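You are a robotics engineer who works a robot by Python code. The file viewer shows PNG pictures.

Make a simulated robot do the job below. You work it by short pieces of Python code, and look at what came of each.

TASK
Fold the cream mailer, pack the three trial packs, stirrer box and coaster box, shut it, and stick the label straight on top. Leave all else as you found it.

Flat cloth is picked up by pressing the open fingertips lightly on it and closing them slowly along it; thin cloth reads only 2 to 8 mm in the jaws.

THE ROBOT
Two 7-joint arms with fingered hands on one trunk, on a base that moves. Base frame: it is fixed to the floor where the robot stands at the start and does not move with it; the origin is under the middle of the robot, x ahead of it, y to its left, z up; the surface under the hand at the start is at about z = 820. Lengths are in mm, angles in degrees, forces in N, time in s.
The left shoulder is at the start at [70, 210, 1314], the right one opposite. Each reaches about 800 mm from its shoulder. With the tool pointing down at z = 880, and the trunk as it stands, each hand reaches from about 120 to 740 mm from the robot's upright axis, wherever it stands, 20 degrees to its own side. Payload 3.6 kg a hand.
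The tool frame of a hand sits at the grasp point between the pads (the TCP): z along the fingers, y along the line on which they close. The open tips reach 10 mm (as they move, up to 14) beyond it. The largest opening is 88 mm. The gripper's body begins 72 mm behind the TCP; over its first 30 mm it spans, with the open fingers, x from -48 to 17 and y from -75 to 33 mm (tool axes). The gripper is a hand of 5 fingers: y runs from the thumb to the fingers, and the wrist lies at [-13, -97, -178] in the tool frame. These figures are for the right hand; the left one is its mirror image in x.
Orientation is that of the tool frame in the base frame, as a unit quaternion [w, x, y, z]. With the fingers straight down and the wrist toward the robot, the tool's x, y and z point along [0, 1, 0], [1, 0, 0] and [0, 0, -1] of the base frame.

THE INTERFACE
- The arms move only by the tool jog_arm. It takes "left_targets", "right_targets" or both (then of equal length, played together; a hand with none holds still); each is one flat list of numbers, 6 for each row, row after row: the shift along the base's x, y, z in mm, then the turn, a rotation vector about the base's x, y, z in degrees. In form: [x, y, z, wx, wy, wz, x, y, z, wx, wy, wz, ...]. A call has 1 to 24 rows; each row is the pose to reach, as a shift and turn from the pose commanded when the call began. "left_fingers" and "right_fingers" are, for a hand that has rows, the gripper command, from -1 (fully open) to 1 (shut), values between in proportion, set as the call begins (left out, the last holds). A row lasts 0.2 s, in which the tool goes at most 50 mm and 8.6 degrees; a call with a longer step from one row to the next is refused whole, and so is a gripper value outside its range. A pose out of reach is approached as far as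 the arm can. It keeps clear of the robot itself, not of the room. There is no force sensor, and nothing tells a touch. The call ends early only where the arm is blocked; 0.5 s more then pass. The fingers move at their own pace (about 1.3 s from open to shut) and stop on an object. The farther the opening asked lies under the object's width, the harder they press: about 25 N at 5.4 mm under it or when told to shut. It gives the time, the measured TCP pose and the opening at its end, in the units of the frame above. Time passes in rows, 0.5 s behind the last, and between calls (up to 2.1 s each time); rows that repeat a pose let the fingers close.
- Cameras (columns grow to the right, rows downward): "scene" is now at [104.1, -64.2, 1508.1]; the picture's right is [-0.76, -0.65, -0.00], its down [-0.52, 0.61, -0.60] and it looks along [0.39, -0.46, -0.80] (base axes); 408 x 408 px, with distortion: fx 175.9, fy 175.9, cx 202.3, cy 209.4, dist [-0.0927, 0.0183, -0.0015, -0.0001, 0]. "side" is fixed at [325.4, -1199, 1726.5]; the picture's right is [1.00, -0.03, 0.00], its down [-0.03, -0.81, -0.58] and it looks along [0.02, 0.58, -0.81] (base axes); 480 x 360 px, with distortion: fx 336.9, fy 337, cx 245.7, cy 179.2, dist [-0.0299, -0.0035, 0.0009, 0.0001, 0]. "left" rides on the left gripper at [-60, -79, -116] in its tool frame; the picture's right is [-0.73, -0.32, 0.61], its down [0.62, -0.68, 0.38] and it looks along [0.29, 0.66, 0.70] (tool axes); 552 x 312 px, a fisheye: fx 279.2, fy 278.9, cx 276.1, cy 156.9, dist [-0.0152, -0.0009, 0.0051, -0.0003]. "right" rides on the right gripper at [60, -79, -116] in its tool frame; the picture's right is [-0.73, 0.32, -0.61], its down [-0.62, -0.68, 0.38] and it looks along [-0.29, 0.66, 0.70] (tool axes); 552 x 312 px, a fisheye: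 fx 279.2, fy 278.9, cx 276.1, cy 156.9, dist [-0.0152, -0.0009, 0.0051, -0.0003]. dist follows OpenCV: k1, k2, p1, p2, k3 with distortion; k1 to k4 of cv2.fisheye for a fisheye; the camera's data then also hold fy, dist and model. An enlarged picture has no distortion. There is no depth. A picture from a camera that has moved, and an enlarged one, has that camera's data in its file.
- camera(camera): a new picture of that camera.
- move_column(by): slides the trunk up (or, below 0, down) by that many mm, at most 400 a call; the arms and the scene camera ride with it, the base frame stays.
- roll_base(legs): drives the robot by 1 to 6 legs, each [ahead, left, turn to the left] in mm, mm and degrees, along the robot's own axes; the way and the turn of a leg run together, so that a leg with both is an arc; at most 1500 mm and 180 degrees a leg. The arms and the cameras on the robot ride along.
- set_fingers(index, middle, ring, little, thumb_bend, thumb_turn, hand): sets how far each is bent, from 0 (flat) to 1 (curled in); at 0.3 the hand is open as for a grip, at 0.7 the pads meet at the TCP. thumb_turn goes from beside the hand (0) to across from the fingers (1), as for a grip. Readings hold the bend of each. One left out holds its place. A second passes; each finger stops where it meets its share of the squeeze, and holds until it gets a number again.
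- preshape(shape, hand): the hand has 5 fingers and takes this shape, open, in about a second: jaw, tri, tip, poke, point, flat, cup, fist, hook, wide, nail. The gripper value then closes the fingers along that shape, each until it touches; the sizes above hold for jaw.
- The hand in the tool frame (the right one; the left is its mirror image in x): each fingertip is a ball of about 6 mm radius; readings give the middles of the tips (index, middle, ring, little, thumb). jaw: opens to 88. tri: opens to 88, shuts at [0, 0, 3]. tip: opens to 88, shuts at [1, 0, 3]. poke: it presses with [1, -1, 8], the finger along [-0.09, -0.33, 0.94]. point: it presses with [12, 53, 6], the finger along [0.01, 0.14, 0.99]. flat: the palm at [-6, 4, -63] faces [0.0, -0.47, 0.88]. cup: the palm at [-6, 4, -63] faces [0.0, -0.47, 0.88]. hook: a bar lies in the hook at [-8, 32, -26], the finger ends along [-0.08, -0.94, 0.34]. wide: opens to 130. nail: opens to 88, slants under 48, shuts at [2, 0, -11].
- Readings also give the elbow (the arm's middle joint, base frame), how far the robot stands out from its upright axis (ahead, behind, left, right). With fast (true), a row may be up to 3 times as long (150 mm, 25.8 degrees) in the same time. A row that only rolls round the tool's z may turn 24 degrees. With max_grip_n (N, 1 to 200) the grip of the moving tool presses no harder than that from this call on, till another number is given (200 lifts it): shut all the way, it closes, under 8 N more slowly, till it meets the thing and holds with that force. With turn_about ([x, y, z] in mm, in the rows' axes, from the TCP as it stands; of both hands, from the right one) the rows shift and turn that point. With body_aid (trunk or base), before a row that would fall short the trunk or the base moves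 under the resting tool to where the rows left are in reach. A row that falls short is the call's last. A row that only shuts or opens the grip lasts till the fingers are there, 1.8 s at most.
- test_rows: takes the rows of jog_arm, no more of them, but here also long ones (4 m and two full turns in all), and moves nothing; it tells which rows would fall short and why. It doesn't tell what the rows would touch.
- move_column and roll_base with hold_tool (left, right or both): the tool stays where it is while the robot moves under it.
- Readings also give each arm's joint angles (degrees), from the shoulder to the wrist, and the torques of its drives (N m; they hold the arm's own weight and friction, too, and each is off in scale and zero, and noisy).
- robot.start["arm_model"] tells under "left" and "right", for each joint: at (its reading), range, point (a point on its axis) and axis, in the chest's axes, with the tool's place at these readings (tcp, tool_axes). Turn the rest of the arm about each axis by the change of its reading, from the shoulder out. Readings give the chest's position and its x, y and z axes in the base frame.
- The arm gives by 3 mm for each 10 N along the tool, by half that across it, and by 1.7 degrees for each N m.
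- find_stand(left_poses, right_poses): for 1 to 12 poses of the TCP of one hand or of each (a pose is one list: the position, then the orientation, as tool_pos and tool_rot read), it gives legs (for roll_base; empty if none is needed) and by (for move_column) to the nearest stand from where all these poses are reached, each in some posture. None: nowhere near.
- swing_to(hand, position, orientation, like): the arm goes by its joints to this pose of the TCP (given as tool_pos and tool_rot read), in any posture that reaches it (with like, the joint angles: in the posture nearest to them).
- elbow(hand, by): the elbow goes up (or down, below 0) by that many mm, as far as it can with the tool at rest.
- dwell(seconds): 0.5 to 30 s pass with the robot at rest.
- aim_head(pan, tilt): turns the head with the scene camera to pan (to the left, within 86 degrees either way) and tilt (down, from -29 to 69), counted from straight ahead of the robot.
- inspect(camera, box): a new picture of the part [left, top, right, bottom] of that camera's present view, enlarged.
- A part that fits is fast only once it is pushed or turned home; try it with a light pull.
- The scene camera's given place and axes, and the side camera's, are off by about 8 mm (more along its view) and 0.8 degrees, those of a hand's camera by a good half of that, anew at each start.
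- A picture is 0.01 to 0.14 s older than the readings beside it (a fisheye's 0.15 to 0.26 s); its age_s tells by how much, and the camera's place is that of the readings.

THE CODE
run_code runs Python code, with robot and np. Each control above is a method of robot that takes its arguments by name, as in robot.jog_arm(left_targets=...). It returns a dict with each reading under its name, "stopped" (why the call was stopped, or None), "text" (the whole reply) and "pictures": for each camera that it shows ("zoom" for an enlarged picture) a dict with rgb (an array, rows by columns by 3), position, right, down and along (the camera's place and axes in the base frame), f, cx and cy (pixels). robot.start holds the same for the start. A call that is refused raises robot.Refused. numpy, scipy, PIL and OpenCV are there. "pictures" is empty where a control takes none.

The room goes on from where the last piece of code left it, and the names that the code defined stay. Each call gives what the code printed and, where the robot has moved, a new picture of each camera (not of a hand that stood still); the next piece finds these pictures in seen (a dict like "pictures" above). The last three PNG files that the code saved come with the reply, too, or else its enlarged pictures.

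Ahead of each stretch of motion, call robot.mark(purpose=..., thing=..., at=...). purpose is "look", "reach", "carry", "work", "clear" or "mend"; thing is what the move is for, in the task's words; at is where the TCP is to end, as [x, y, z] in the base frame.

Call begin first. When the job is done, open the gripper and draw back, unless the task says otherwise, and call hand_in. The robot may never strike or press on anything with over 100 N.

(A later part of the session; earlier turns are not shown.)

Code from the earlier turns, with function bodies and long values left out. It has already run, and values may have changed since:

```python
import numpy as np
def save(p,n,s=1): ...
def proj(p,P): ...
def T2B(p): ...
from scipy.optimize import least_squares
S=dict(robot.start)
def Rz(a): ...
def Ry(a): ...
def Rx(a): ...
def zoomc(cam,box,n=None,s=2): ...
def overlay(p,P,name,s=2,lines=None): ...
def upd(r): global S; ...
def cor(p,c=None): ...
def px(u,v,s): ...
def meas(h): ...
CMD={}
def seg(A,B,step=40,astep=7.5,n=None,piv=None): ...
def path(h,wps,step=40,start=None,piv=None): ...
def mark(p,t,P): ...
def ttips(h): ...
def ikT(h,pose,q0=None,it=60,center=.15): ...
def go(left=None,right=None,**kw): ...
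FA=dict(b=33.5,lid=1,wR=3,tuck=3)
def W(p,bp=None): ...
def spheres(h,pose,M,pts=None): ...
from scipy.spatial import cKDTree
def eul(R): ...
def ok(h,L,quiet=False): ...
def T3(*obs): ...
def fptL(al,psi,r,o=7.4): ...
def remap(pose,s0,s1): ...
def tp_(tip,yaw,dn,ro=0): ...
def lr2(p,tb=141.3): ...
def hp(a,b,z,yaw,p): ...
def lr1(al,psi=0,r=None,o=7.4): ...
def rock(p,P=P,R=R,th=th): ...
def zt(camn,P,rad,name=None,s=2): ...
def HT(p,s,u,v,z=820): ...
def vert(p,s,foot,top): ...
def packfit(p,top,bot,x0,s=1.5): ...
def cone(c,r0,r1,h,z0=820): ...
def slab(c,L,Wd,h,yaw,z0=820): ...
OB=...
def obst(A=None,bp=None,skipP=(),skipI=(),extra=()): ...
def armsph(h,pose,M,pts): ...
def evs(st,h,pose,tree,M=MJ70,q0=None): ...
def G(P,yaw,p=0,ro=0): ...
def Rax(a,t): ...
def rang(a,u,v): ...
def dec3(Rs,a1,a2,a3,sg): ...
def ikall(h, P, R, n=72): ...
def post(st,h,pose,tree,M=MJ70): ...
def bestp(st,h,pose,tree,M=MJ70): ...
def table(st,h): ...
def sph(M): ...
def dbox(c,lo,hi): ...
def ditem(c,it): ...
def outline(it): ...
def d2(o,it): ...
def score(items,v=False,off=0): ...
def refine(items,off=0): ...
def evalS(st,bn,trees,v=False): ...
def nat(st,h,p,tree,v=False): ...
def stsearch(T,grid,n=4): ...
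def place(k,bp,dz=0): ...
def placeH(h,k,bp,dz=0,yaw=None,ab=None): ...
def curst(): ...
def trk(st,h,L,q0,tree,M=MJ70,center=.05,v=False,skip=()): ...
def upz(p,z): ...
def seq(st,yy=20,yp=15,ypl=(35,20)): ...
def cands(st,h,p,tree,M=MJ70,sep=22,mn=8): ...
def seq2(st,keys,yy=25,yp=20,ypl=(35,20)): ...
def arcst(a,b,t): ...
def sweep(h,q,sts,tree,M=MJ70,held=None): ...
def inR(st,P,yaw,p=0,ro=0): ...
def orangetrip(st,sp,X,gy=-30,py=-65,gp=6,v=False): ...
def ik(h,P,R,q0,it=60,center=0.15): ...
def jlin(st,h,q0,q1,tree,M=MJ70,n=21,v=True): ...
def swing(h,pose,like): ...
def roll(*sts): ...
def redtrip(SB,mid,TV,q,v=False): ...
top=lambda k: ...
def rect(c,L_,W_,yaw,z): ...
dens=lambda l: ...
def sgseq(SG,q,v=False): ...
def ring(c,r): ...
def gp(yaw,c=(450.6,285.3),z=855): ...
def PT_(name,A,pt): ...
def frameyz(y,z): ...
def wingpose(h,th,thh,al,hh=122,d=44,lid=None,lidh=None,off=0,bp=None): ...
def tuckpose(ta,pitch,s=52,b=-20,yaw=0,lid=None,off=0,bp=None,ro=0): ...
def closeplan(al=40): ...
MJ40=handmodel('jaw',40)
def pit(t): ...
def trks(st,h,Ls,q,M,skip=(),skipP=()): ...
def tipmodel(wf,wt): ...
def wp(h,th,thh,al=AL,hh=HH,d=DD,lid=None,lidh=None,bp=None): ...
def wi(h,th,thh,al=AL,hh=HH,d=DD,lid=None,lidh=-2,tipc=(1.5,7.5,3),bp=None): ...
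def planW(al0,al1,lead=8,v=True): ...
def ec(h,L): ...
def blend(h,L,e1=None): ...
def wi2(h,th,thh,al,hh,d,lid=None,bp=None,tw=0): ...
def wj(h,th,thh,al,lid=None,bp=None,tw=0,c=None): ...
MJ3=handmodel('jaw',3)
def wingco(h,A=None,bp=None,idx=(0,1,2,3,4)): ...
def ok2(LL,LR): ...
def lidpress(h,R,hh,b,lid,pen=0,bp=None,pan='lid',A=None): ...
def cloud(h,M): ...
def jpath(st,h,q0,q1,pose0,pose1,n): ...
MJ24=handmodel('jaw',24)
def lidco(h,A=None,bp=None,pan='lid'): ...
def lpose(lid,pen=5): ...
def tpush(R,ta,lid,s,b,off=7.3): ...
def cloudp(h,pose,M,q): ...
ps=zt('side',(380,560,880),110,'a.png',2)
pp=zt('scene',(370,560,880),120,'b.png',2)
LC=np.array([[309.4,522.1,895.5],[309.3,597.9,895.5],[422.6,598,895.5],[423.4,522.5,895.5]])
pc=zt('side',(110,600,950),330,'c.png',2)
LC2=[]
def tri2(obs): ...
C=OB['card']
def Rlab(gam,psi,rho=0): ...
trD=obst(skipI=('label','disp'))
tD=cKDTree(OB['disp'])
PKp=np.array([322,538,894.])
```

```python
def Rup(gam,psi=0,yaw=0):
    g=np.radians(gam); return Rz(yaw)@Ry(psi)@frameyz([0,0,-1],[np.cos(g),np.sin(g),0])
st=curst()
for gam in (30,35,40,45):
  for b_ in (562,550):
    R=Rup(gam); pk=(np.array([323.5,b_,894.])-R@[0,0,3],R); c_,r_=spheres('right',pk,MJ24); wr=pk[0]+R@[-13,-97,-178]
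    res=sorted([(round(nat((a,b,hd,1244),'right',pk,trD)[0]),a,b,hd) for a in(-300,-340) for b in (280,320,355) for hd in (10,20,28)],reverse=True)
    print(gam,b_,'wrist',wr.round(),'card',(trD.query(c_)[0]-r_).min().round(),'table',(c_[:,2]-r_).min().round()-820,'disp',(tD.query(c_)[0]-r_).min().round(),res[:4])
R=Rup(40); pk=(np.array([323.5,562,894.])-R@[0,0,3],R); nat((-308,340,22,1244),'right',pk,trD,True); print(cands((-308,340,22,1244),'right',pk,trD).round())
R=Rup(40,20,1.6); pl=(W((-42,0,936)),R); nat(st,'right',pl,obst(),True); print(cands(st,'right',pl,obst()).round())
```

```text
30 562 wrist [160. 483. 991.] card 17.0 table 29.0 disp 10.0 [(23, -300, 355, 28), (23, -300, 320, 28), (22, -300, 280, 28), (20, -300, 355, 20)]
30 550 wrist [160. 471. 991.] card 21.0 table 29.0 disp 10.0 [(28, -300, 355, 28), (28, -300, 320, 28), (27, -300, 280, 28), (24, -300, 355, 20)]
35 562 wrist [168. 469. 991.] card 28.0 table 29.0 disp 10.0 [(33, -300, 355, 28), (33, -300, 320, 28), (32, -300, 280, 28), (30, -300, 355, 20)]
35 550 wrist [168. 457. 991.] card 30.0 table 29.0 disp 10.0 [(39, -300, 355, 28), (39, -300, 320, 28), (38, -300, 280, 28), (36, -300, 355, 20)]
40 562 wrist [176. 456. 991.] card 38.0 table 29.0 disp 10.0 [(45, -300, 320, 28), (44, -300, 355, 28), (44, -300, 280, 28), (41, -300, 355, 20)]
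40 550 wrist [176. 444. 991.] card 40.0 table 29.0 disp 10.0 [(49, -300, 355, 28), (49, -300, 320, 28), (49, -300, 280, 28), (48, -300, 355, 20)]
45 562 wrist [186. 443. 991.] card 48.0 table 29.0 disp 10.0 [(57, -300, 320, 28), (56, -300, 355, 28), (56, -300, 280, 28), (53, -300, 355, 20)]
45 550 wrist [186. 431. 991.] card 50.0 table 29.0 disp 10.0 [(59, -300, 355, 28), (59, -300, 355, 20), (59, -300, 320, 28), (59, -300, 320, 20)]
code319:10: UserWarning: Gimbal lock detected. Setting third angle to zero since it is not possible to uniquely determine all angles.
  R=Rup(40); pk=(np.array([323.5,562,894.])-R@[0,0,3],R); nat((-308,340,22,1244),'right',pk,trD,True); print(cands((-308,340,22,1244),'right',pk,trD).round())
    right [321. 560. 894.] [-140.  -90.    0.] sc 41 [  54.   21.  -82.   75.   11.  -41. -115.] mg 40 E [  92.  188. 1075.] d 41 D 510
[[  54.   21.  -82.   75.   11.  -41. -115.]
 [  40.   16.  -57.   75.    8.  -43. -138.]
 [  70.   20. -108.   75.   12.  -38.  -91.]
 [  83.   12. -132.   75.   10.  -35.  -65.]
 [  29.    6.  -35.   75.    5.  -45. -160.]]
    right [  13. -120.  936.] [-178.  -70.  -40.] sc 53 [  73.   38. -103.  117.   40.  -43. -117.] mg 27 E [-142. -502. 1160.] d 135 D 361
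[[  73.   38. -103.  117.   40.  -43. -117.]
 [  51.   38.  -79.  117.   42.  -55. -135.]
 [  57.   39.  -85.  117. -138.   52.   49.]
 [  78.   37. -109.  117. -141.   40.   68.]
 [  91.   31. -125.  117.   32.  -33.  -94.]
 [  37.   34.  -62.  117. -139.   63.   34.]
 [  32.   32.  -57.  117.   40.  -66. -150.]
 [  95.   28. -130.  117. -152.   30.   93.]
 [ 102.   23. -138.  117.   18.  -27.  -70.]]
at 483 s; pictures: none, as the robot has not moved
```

```python
GAM=42; RU=Rup(GAM); pk=(np.array([323.5,560,894.])-RU@[0,0,3],RU); SP=(-305,330,25,st[3]); tr0=obst()
tvP=(np.array([275,400,985.]),RU); tv=remap(tvP,SP,st); print(tv[0].round())
qR=np.array(S['right_joint angles']); qL=np.array(S['left_joint angles'])
print(cands(st,'right',tv,tr0).round())
qT=ikT('right',tv,[55,35,-80,100,25,-45,-120],60,)[0]; print(qT.round())
c=CMD['right']; up=(c[0]+[0,-45,50],c[1]); L0=seg(c,up,n=2); q1,o=trk(st,'right',L0,qR,tr0,MJ3,0)
jlin(st,'right',q1,qT,tr0,MJ40)
LR=L0+jpath(st,'right',q1,qT,up,tv,22); qR1,o=trk(st,'right',LR,qR,tr0,MJ40,0,True); print(len(LR))
pkL=inR(st,(345,175,960),-50,22); c=CMD['left']; LLf=path('left',[(c[0]+[-30,30,35],c[1]),pkL],step=30); qL1,o=trk(st,'left',LLf,qL,tr0,MJ3,0,True); print(len(LLf))
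print(sweep('right',qR1,[st,SP],tr0,MJ40),sweep('left',qL1,[st,SP],tr0,MJ3))
pre=(pk[0]-RU[:,2]*42,RU); LP=path('right',[(np.array([272,470,915.]),RU),pre,pk],start=tvP,step=35); q,o=trk(SP,'right',LP,qR1,obst(skipI=('label',)),MJ24,0,True)
```

```text
[  97. -310.  985.]
[[  89.   56. -122.  120.    8.  -44.  -86.]
 [  36.   56.  -58.  120.   19.  -51. -127.]
 [  58.   60.  -85.  120.   15.  -48. -111.]
 [  17.   44.  -33.  120.   21.  -58. -148.]]
[  56.   60.  -82.  119.   16.  -47. -112.]
   jlin clear [85, 74, 67, 68, 64, 58, 51, 47, 50, 51, 52] dev 23 mid [  45. -271.  977.] dq 170.0
  mg [10, 7, 7, 8, 8, 8, 9, 9, 10, 10, 10, 11, 12, 12, 13, 14, 15, 16, 16, 17, 18, 19, 19, 20, 21, 22, 23, 23, 24] 
  hand [58, 83, 80, 78, 75, 73, 72, 69, 68, 66, 65, 65, 65, 67, 65, 62, 58, 56, 53, 49, 46, 45, 43, 45, 48, 48, 47, 46, 48] 
  arm [179, 204, 203, 201, 200, 198, 197, 195, 194, 192, 191, 189, 186, 183, 181, 178, 176, 174, 172, 170, 168, 166, 165, 164, 163, 162, 162, 161, 162] 
  body 152.0 dq 7.0 q [  79.   59. -109.  120.   11.  -45.  -96.] E [-209. -584. 1199.]
29
  mg [24, 23, 29, 30, 23, 16, 11, 6, 3] 
  hand [53, 71, 69, 66, 63, 59, 60, 69, 86] 
  arm [190, 209, 204, 200, 199, 204, 215, 231, 251] 
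  body 192.0 dq 31.0 q [ 31.  88. -70. 141.  15. -12.  46.] E [-359.  390. 1213.]
9
[36] [69]
  mg [29, 34, 34, 35, 37, 40, 40] 
  hand [82, 64, 48, 30, 23, 19, 8] 
  arm [92, 74, 58, 41, 33, 41, 46] 
  body 241.0 dq 8.0 q [  69.   24. -107.   78.   11.  -38.  -91.] E [ 134.  197. 1133.]
at 483 s; pictures: none, as the robot has not moved
```

```python
LR=L0+jpath(st,'right',q1,qT,up,tv,24); qR1,o=trk(st,'right',LR,qR,tr0,MJ40,0); print(len(LR),o.min(0).round())
pkL=inR(st,(368,175,950),-52,12); c=CMD['left']; LLf=path('left',[(c[0]+[-30,30,30],c[1]),pkL],step=22); qL1,o=trk(st,'left',LLf,qL,tr0,MJ3,0,True)
a,b=sweep('right',qR1,[st,SP],tr0,MJ40),sweep('left',qL1,[st,SP],tr0,MJ3); print(a,b); assert min(a+b)>30
mark('reach','label',pk[0])
go(left=LLf,right=LR,right_fingers=1-28/44)
qR=np.array(S['right_joint angles']); qL=np.array(S['left_joint angles']); st=curst()
a,b=sweep('right',qR,[st,SP],tr0,MJ40),sweep('left',qL,[st,SP],tr0,MJ3); print(a,b); assert min(a+b)>25
roll(SP)
```

```text
26 [  7.  44. 161. 152.   6.]
  mg [25, 24, 24, 27, 30, 31, 26, 21, 17, 14, 10, 7] 
  hand [46, 56, 66, 63, 61, 58, 56, 51, 49, 48, 54, 65] 
  arm [183, 193, 204, 200, 198, 197, 196, 198, 203, 210, 219, 231] 
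  body 210.0 dq 7.0 q [ 46.  81. -77. 137.  51. -26.  15.] E [-327.  383. 1193.]
[36] [43]
left [-89.8  43.3 953.1] err [ 0.8 -3.3  3.1] 0.2 w 0.0 q [ 46.  80. -76. 137.  50. -28.  16.] elb [-327.  381. 1196.]
right [  93.9 -311.   983.1] err [-2.7 -0.9 -1.9] 0.3 w 26.6 q [  79.   59. -110.  120.   11.  -45.  -96.] elb [-214. -584. 1200.]
[37] [43]
stand [-307.3  329.8   25.3 1244.4] took 3.3
left [-46.7 640.  953.1] err [0. 0. 0.] 0.0 w 0.0 q [ 46.  80. -76. 137.  50. -28.  16.] elb [-404.  845. 1194.]
right [272.9 400.4 983.5] err [0. 0. 0.] 0.0 w 26.6 q [  79.   59. -110.  120.   11.  -45.  -96.] elb [ 110.   22. 1200.]
at 494 s; pictures: scene, right, left, side
```

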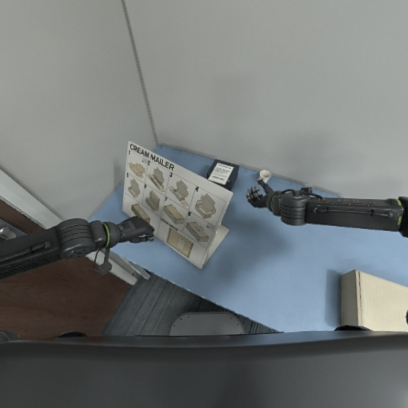

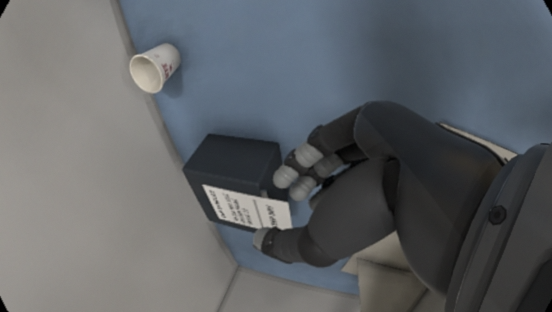

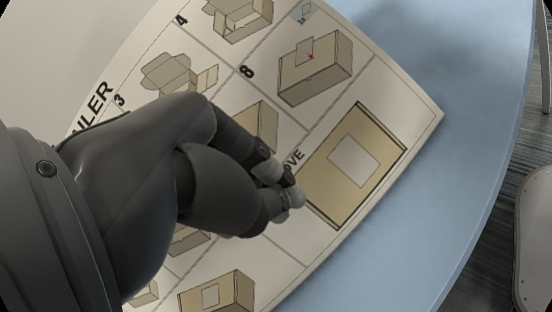

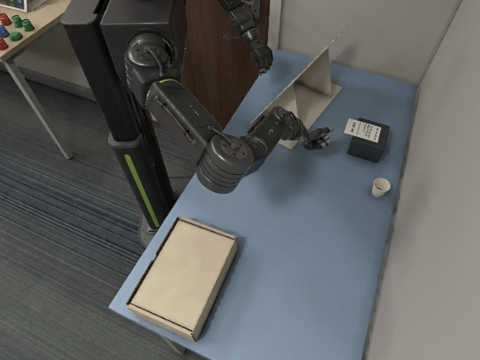

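```python
LC=np.array([[310.3,523.2,893.5],[310,600,893.5],[424.4,600.9,894.3],[424.7,524.3,894.5]])
pr=cor(zoomc('right',[185,150,305,250])); overlay(pr,T2B(LC),'a.png',2)
pp=zt('scene',(360,560,890),100,'b.png',2); overlay(pp,T2B(LC),'b.png',2)
st=curst(); qR=np.array(S['right_joint angles'])
pre=(pk[0]-RU[:,2]*42,RU); LP=path('right',[(np.array([274,462,912.]),RU),pre],step=35); q,o=trk(st,'right',LP+[pk],qR,obst(skipI=('label',)),MJ24,0,True); print(ok('right',LP+[pk]))
```

```text
mg [29, 34, 35, 36, 37, 38, 40] 
  hand [85, 70, 56, 41, 29, 23, 8] 
  arm [95, 80, 67, 52, 40, 33, 45] 
  body 244.0 dq 12.0 q [  69.   24. -107.   77.   10.  -37.  -91.] E [ 133.  198. 1135.]
True
at 494 s; pictures: scene, side, a.png, b.png
```

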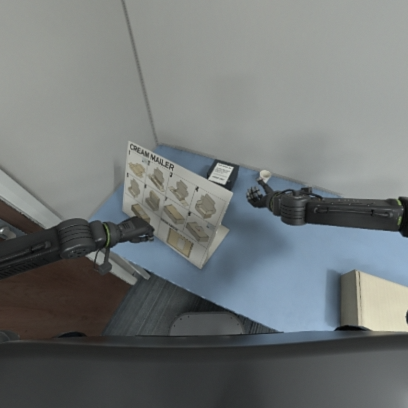

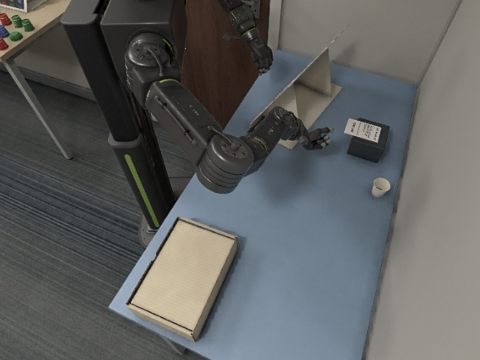

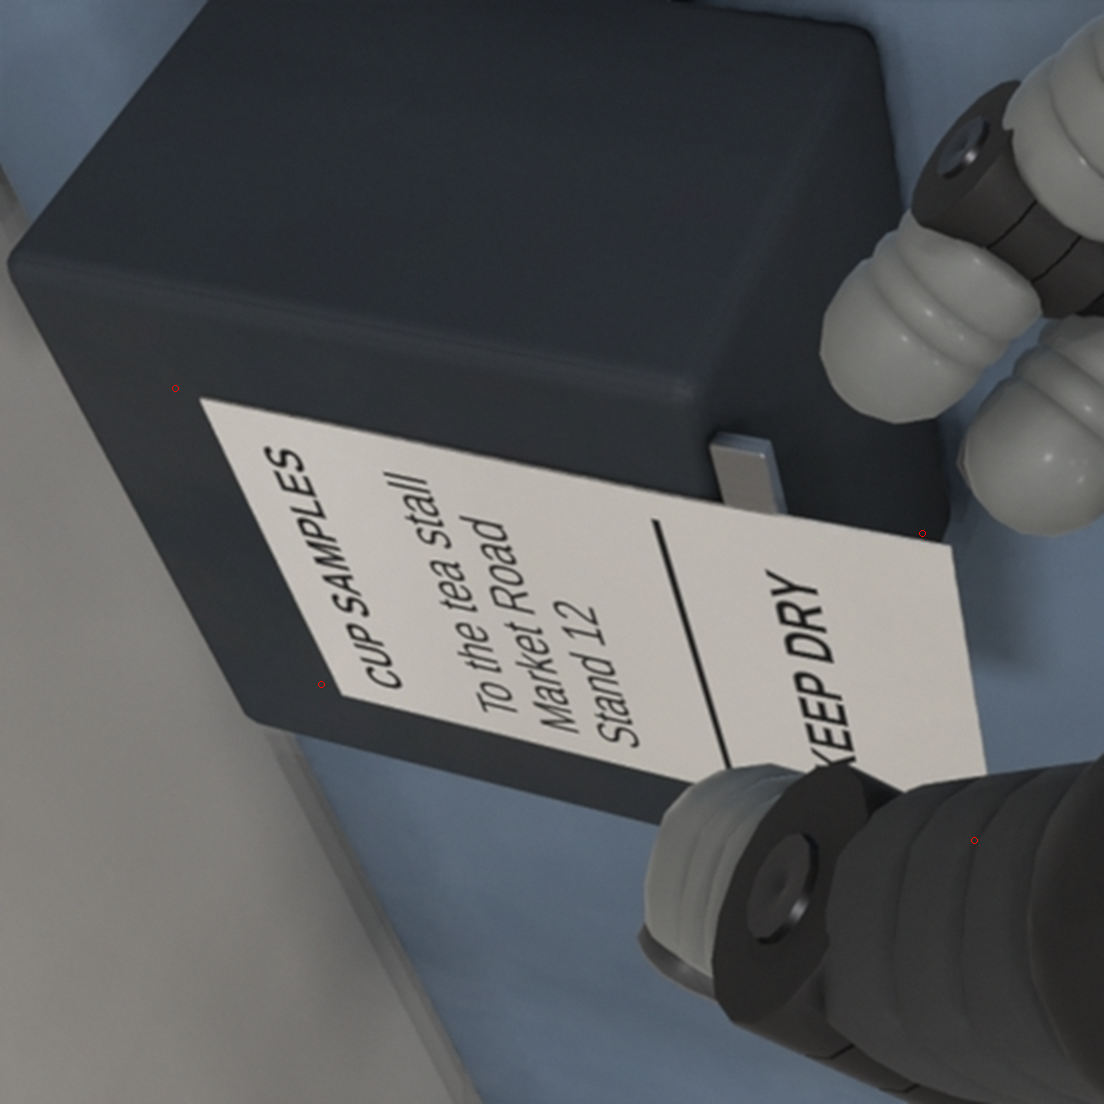

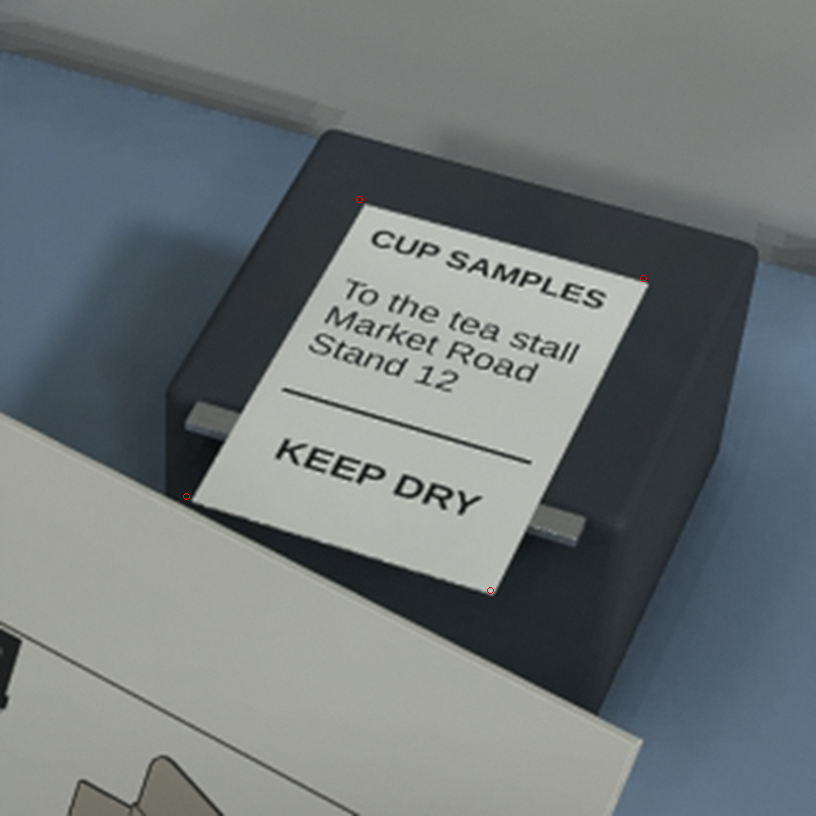

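```python
go(right=LP)
pr2=cor(zoomc('right',[150,110,330,290])); overlay(pr2,T2B(LC),'a.png',2)
ps=zt('side',(320,550,890),100,'b.png',2); overlay(ps,T2B(np.vstack([LC,ttips('right')])),'b.png',2)
pp=zt('scene',(320,550,890),100,'c.png',2); overlay(pp,T2B(np.vstack([LC,ttips('right')])),'c.png',2)
print(ttips('right').round(1))
```

```text
left [-47.1 639.9 953.3] err [-0.4 -0.2  0.2] 0.0 w 0.0 q [ 46.  80. -76. 137.  50. -28.  16.] elb [-404.  845. 1194.]
right [290.6 527.7 894.9] err [ 0.5 -2.2  0.9] 0.3 w 26.6 q [  68.   30. -106.   90.    6.  -44.  -89.] elb [ 129.  159. 1132.]
[[296.  524.8 875.9]
 [286.4 536.4 875.4]
 [275.8 545.3 874.6]
 [258.2 547.6 873.1]
 [293.1 529.7 915.6]]
at 496 s; pictures: scene, right, side, a.png, b.png, c.png
```

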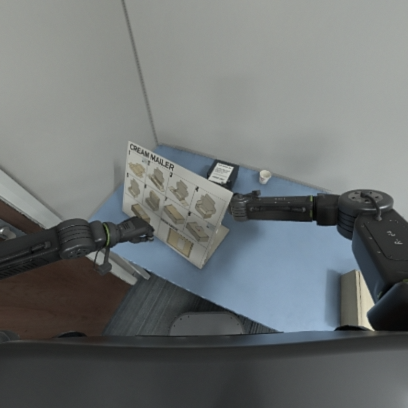

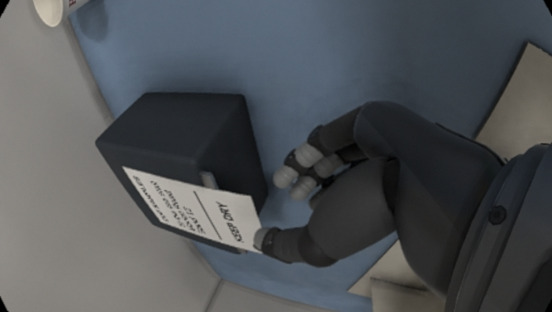

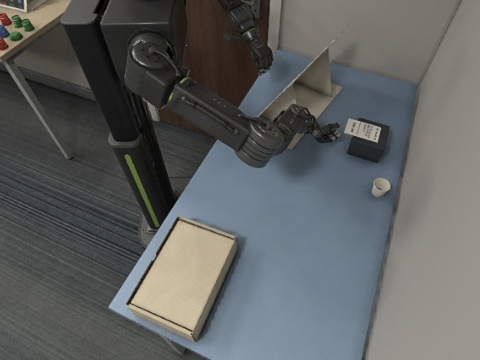

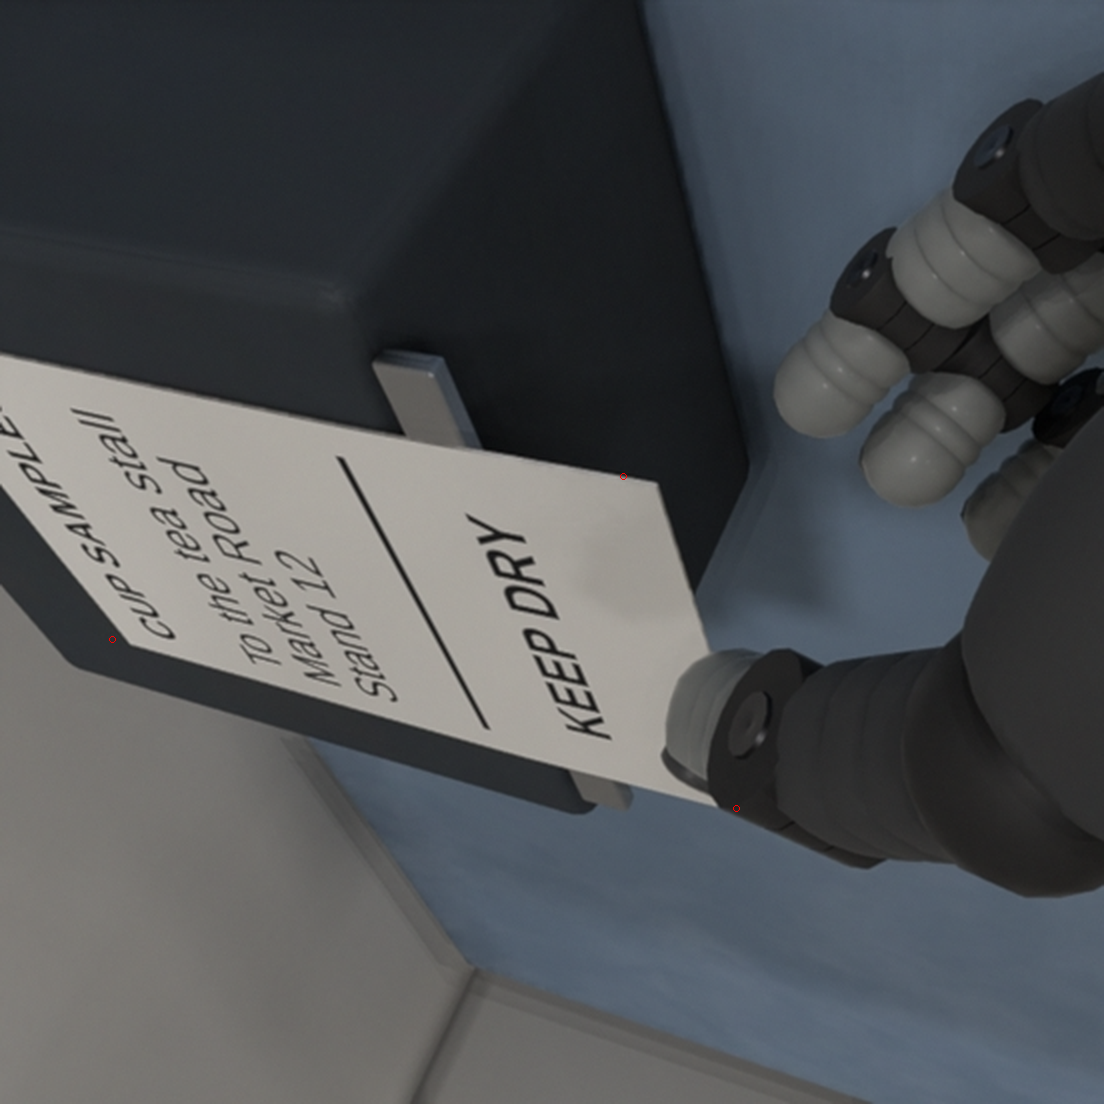

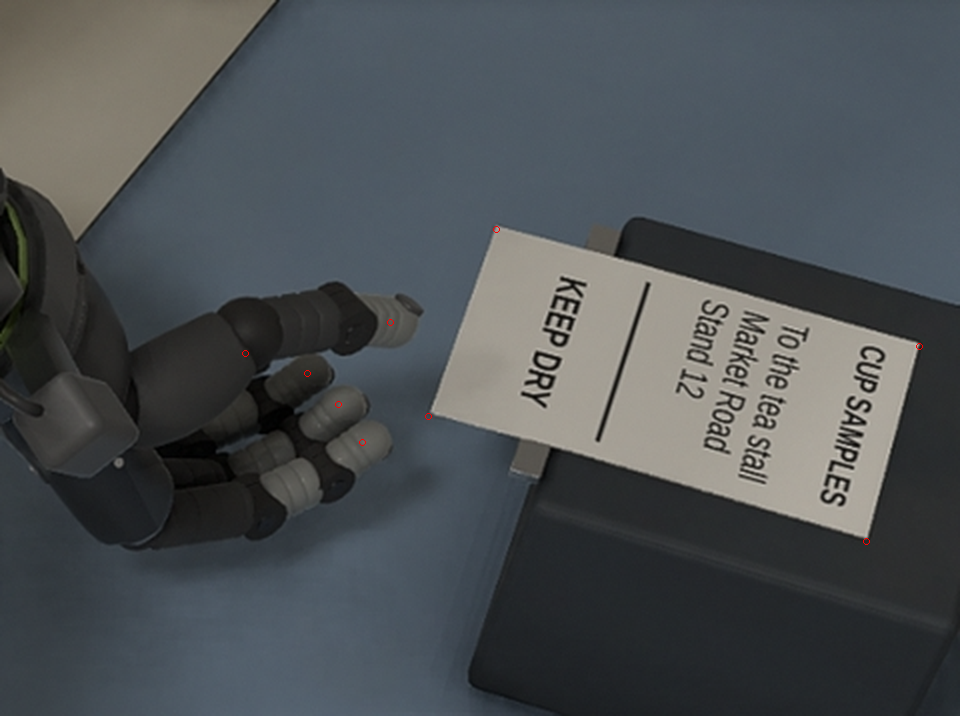

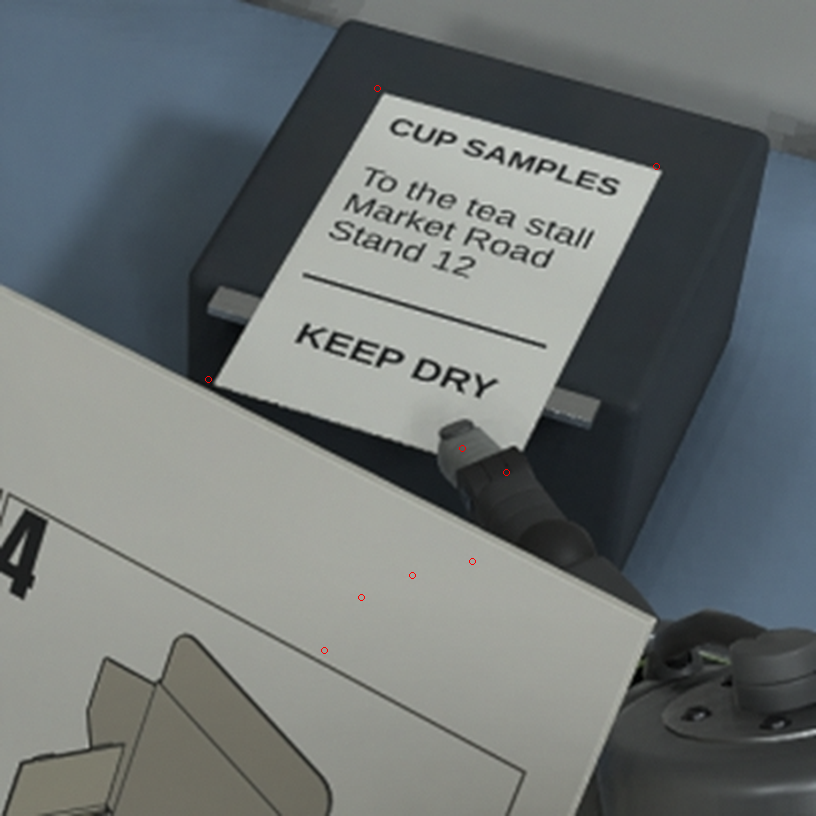

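```python
pkc=(pk[0]+[-1.5,3,-1.2],RU)
go(right=seg(CMD['right'],pkc,n=3),right_fingers=1-20/44)
print(ttips('right').round(1))
ps=zt('side',(335,555,890),90,'b.png',2)
pr2=cor(zoomc('right',[170,110,350,290])); overlay(pr2,T2B(LC),'a.png',2)
```

```text
left [-46.8 640.1 953.1] err [-0.1  0.   0. ] 0.0 w 0.0 q [ 46.  80. -76. 137.  50. -28.  16.] elb [-404.  845. 1194.]
right [320.7 559.8 893.2] err [ 0.9 -1.2  0.4] 0.2 w 19.3 q [  69.   23. -106.   77.   11.  -38.  -92.] elb [ 133.  198. 1133.]
[[325.7 557.9 878.2]
 [316.6 568.4 876.9]
 [306.3 577.4 876.9]
 [289.  579.8 875.7]
 [322.  562.2 909.3]]
at 497 s; pictures: scene, right, side, b.png, a.png
```

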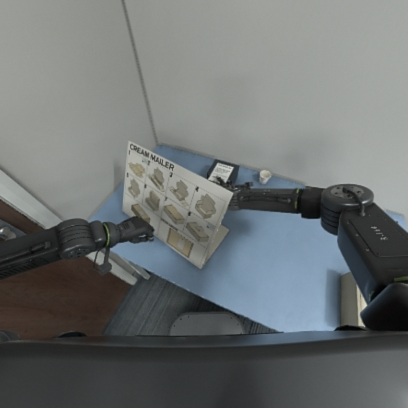

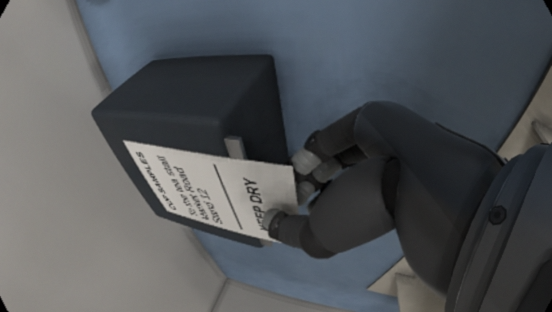

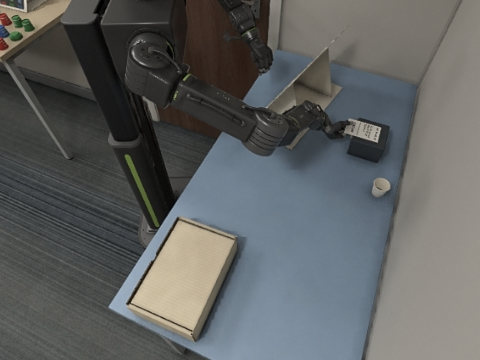

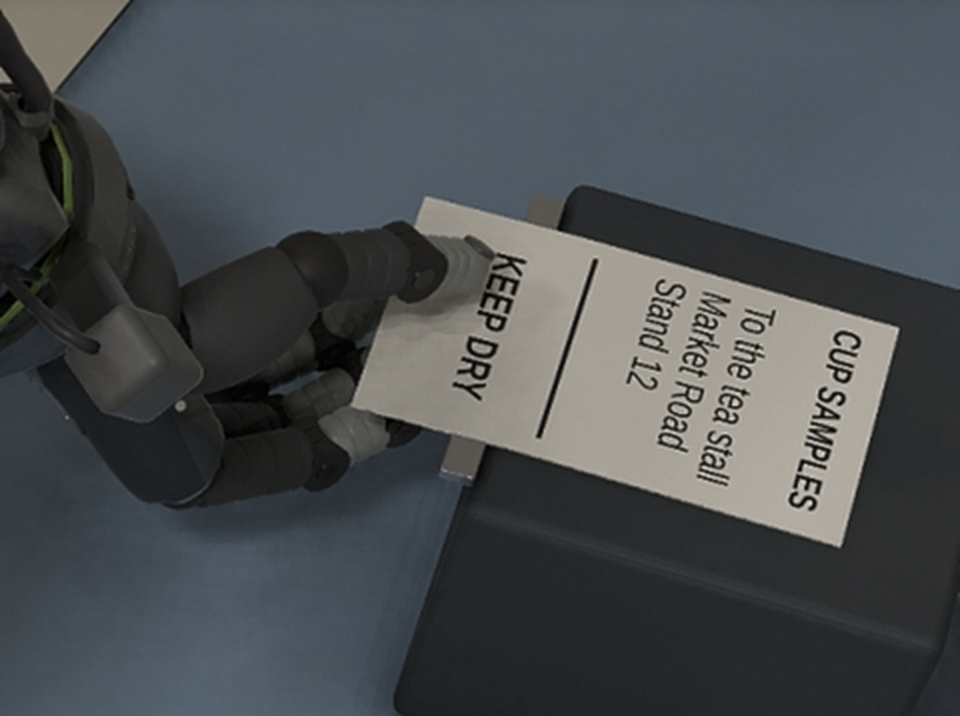

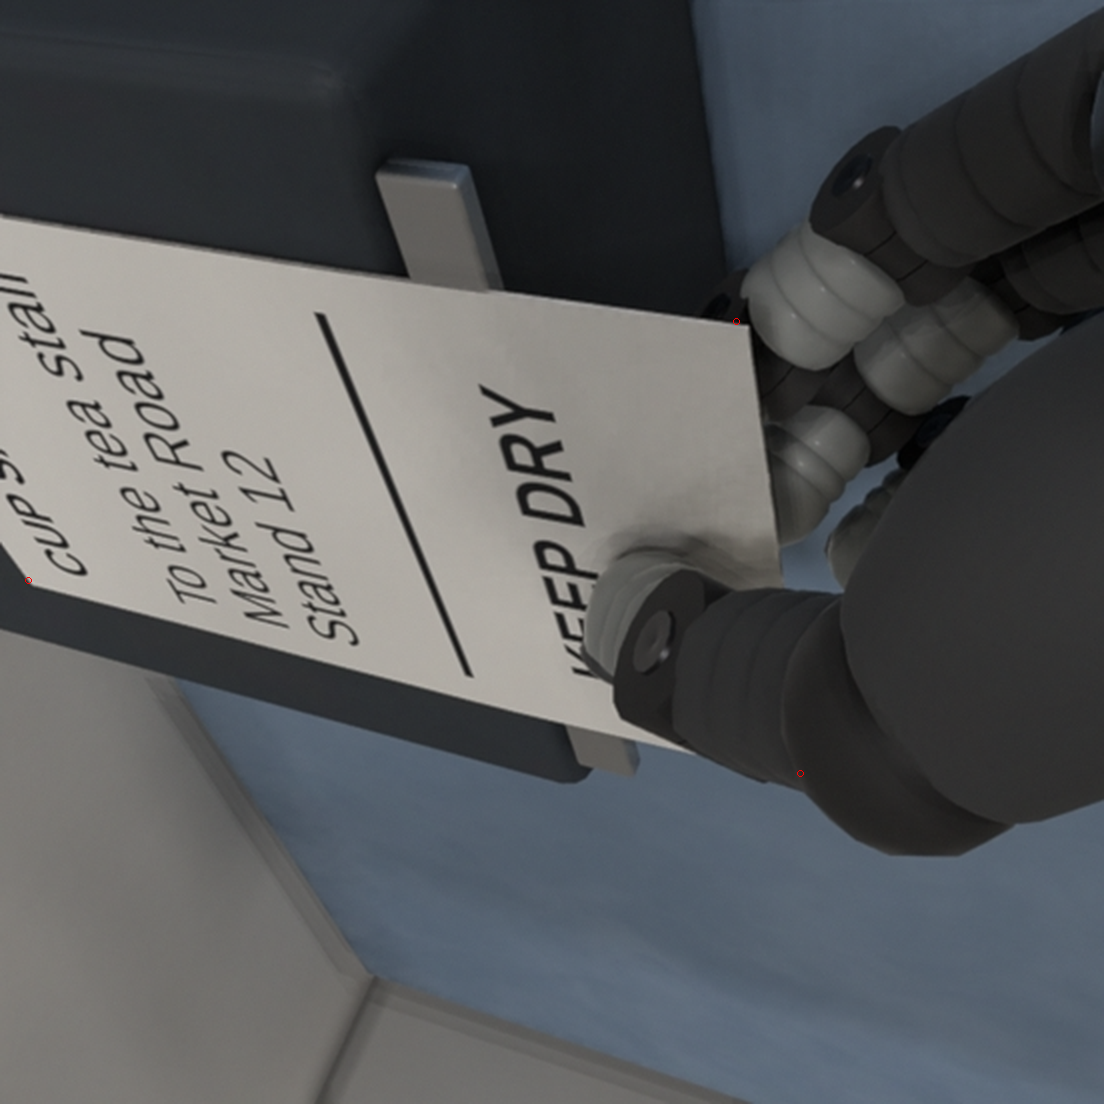

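```python
go(right=[CMD['right']],right_fingers=1,max_grip_n=12)
P,R=meas('right'); print(ttips('right').round(1),((ttips('right')-P)@R).round(1))
ps=zt('side',(345,555,890),90,'b.png',2)
pr2=cor(zoomc('right',[110,110,330,290])); overlay(pr2,T2B(LC),'a.png',2)
```

```text
left [-47.1 640.1 953.2] err [-0.4  0.   0.1] 0.0 w 0.0 q [ 46.  80. -76. 137.  50. -28.  16.] elb [-404.  845. 1194.]
right [319.5 560.9 893.5] err [-0.3 -0.1  0.7] 0.1 w 0.0 q [  69.   23. -106.   77.   11.  -38.  -92.] elb [ 132.  196. 1129.]
[[325.4 559.2 890.8]
 [314.9 569.1 889.4]
 [303.6 578.5 893.9]
 [287.5 580.8 892.7]
 [320.7 562.7 899.1]] [[  5.2   2.7   3.3]
 [ -9.2   4.1   2.1]
 [-23.8  -0.4  -0. ]
 [-36.2   0.8 -10.4]
 [ -0.6  -5.6   2.1]]
at 498 s; pictures: scene, right, side, b.png, a.png
```

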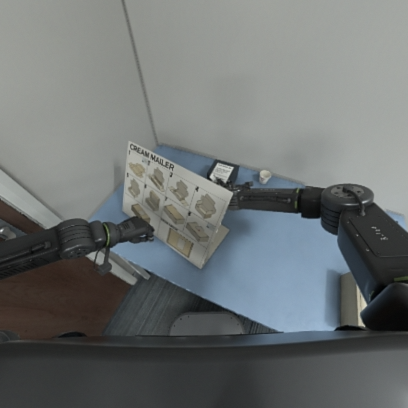

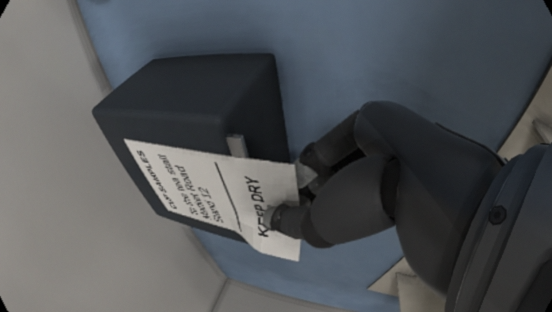

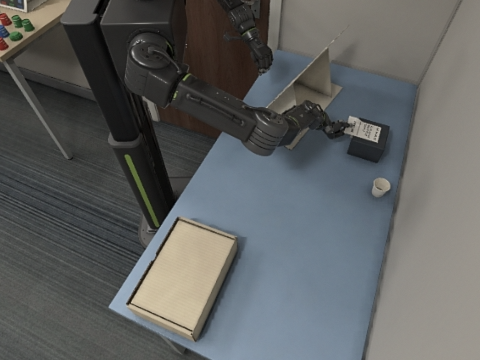

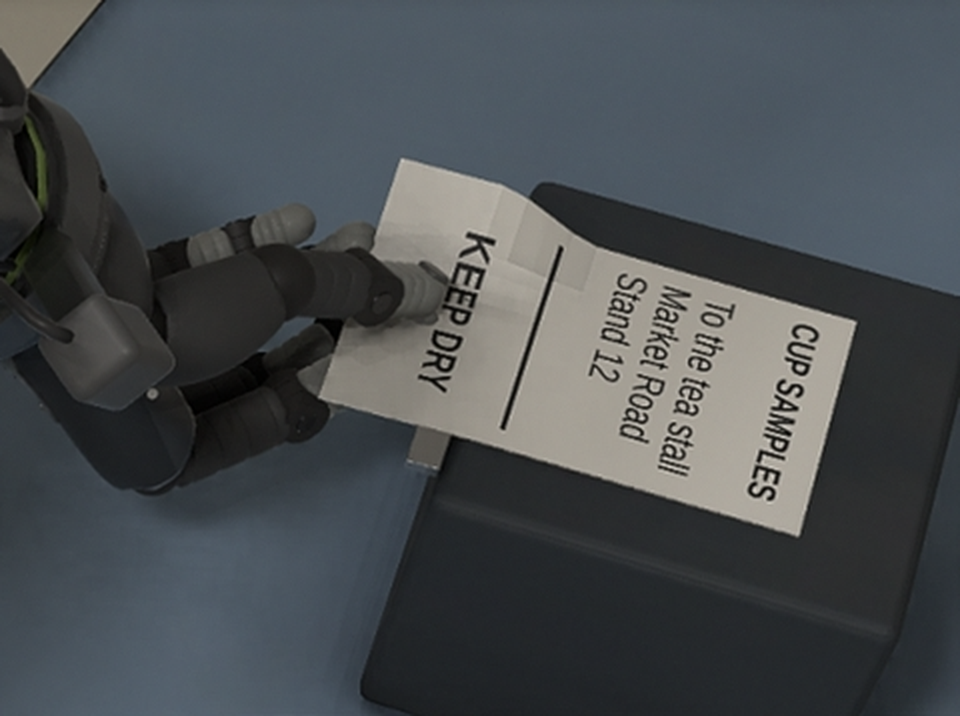

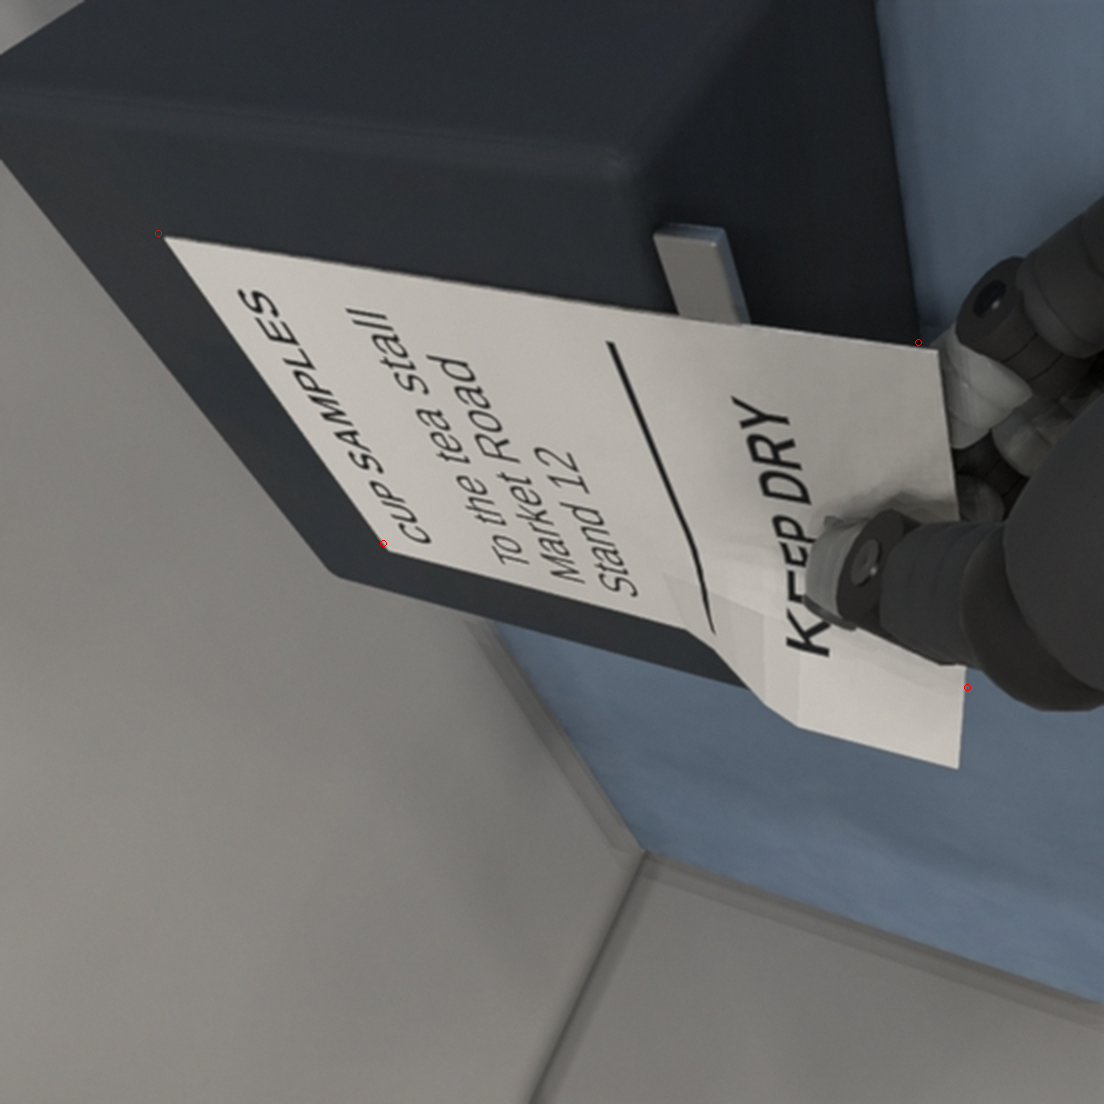

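```python
r=upd(robot.set_fingers(ring=0.55,little=0.55,hand='right'))
P,R=meas('right'); print(((ttips('right')-P)@R).round(1),S['right_bend'])
ps=zt('side',(345,555,890),90,'b.png',2)
pr2=cor(zoomc('right',[110,110,330,290])); overlay(pr2,T2B(LC),'a.png',2)
```

```text
[[  4.4   2.2   3.8]
 [-10.5   3.3   2.2]
 [-22.1   8.6  -0.4]
 [-35.9   8.  -10.4]
 [ -0.6  -5.6   2.1]] [0.71, 0.71, 0.68, 0.69, 0.69, 1.0]
at 499 s; pictures: scene, side, b.png, a.png
```

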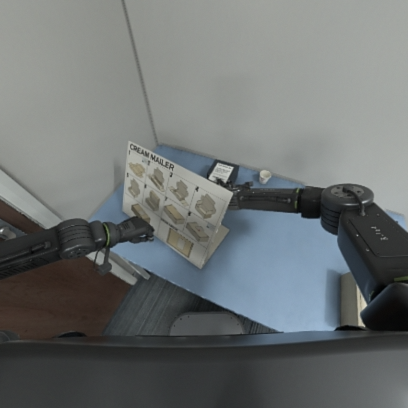

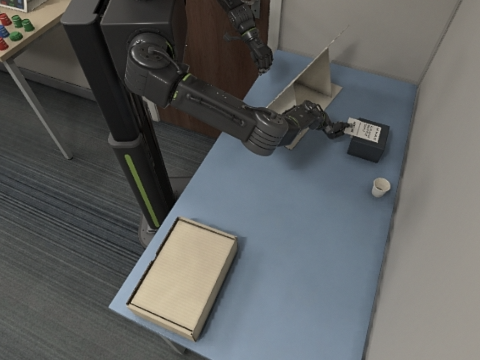

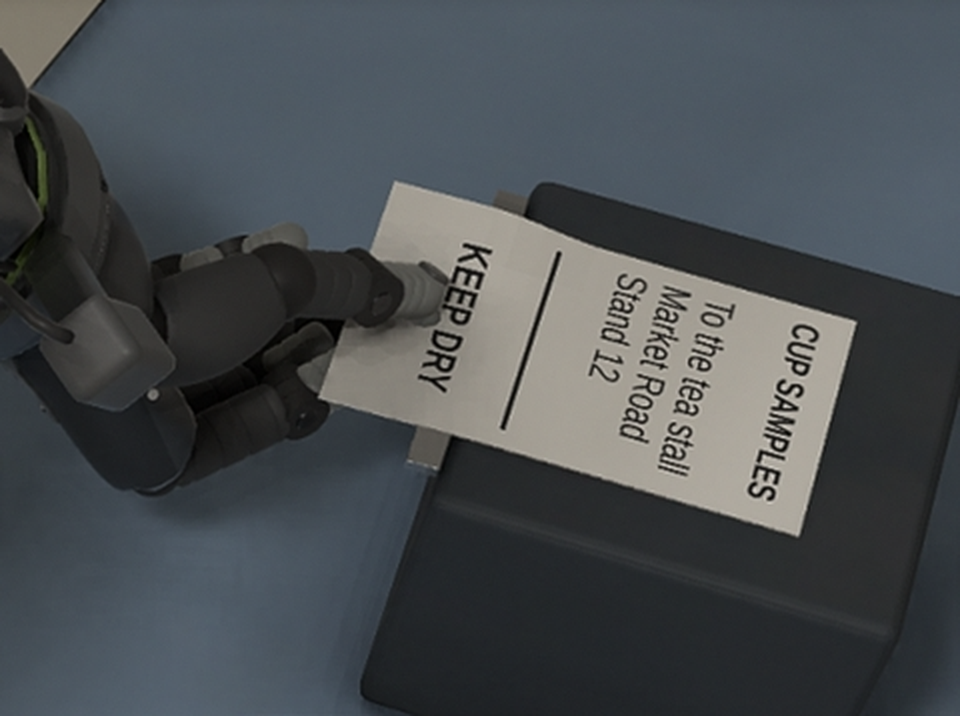

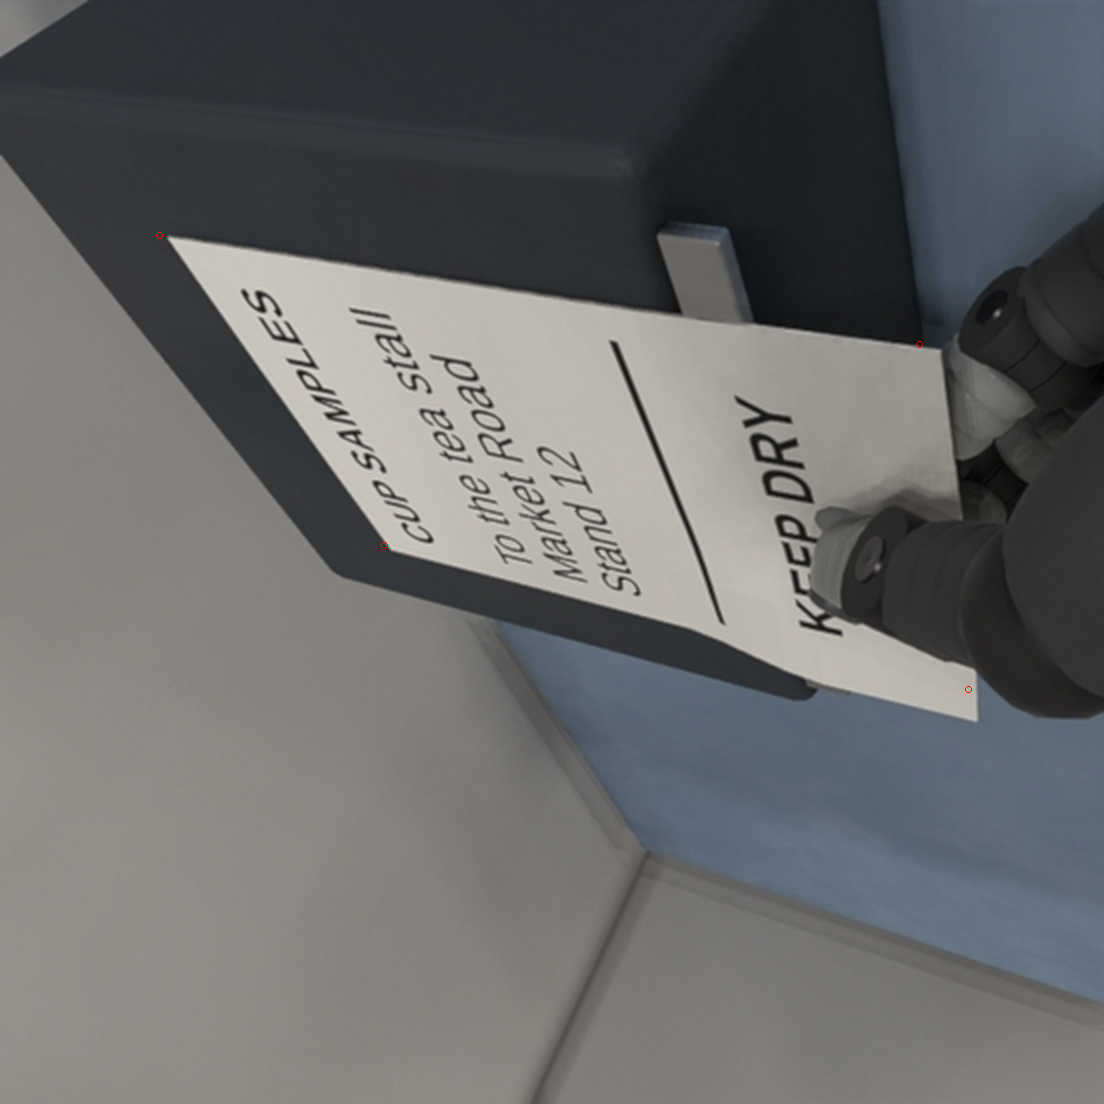

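```python
P0=CMD['right'][0].copy()
def peel(dz,da,psi): return (P0+[da,0,dz],Rup(GAM,psi))
Lp=[peel(6,0.5,3),peel(13,1.5,6),peel(20,3,9),peel(27,4.5,12)]
q,o=trk(curst(),'right',Lp+[peel(45,8,18),peel(60,10,20)],np.array(S['right_joint angles']),obst(skipI=('label',)),MJ3,0,True)
mark('carry','label',W((-42,0,936)))
go(right=Lp)
P,R=meas('right'); print(((ttips('right')-P)@R).round(1),S['right_bend'])
ps=zt('side',(360,555,900),100,'b.png',2)
pr2=cor(zoomc('right',[110,90,330,290])); save(pr2,'a.png',2)
```

```text
mg [40, 39, 37, 36, 32, 31] 
  hand [1, 1, 5, 10, 21, 34] 
  arm [42, 40, 40, 43, 57, 65] 
  body 259.0 dq 18.0 q [  87.   25. -116.   79.   64.  -29. -115.] E [ 152.  201. 1221.]
left [-46.8 640.1 953.2] err [-0.1  0.   0.1] 0.0 w 0.0 q [ 46.  80. -76. 137.  50. -28.  16.] elb [-404.  845. 1194.]
right [324.4 560.1 918.5] err [ 0.1 -0.9 -1.3] 0.1 w 0.0 q [  79.   25. -111.   79.   37.  -32. -102.] elb [ 143.  196. 1179.]
[[  5.8   3.    3.7]
 [ -9.4   4.2   3.1]
 [-22.3  18.6  -0.1]
 [-36.2  21.5 -10.1]
 [  1.6  -4.7   2. ]] [0.7, 0.71, 0.6, 0.58, 0.69, 1.0]
at 501 s; pictures: scene, right, side, b.png, a.png
```

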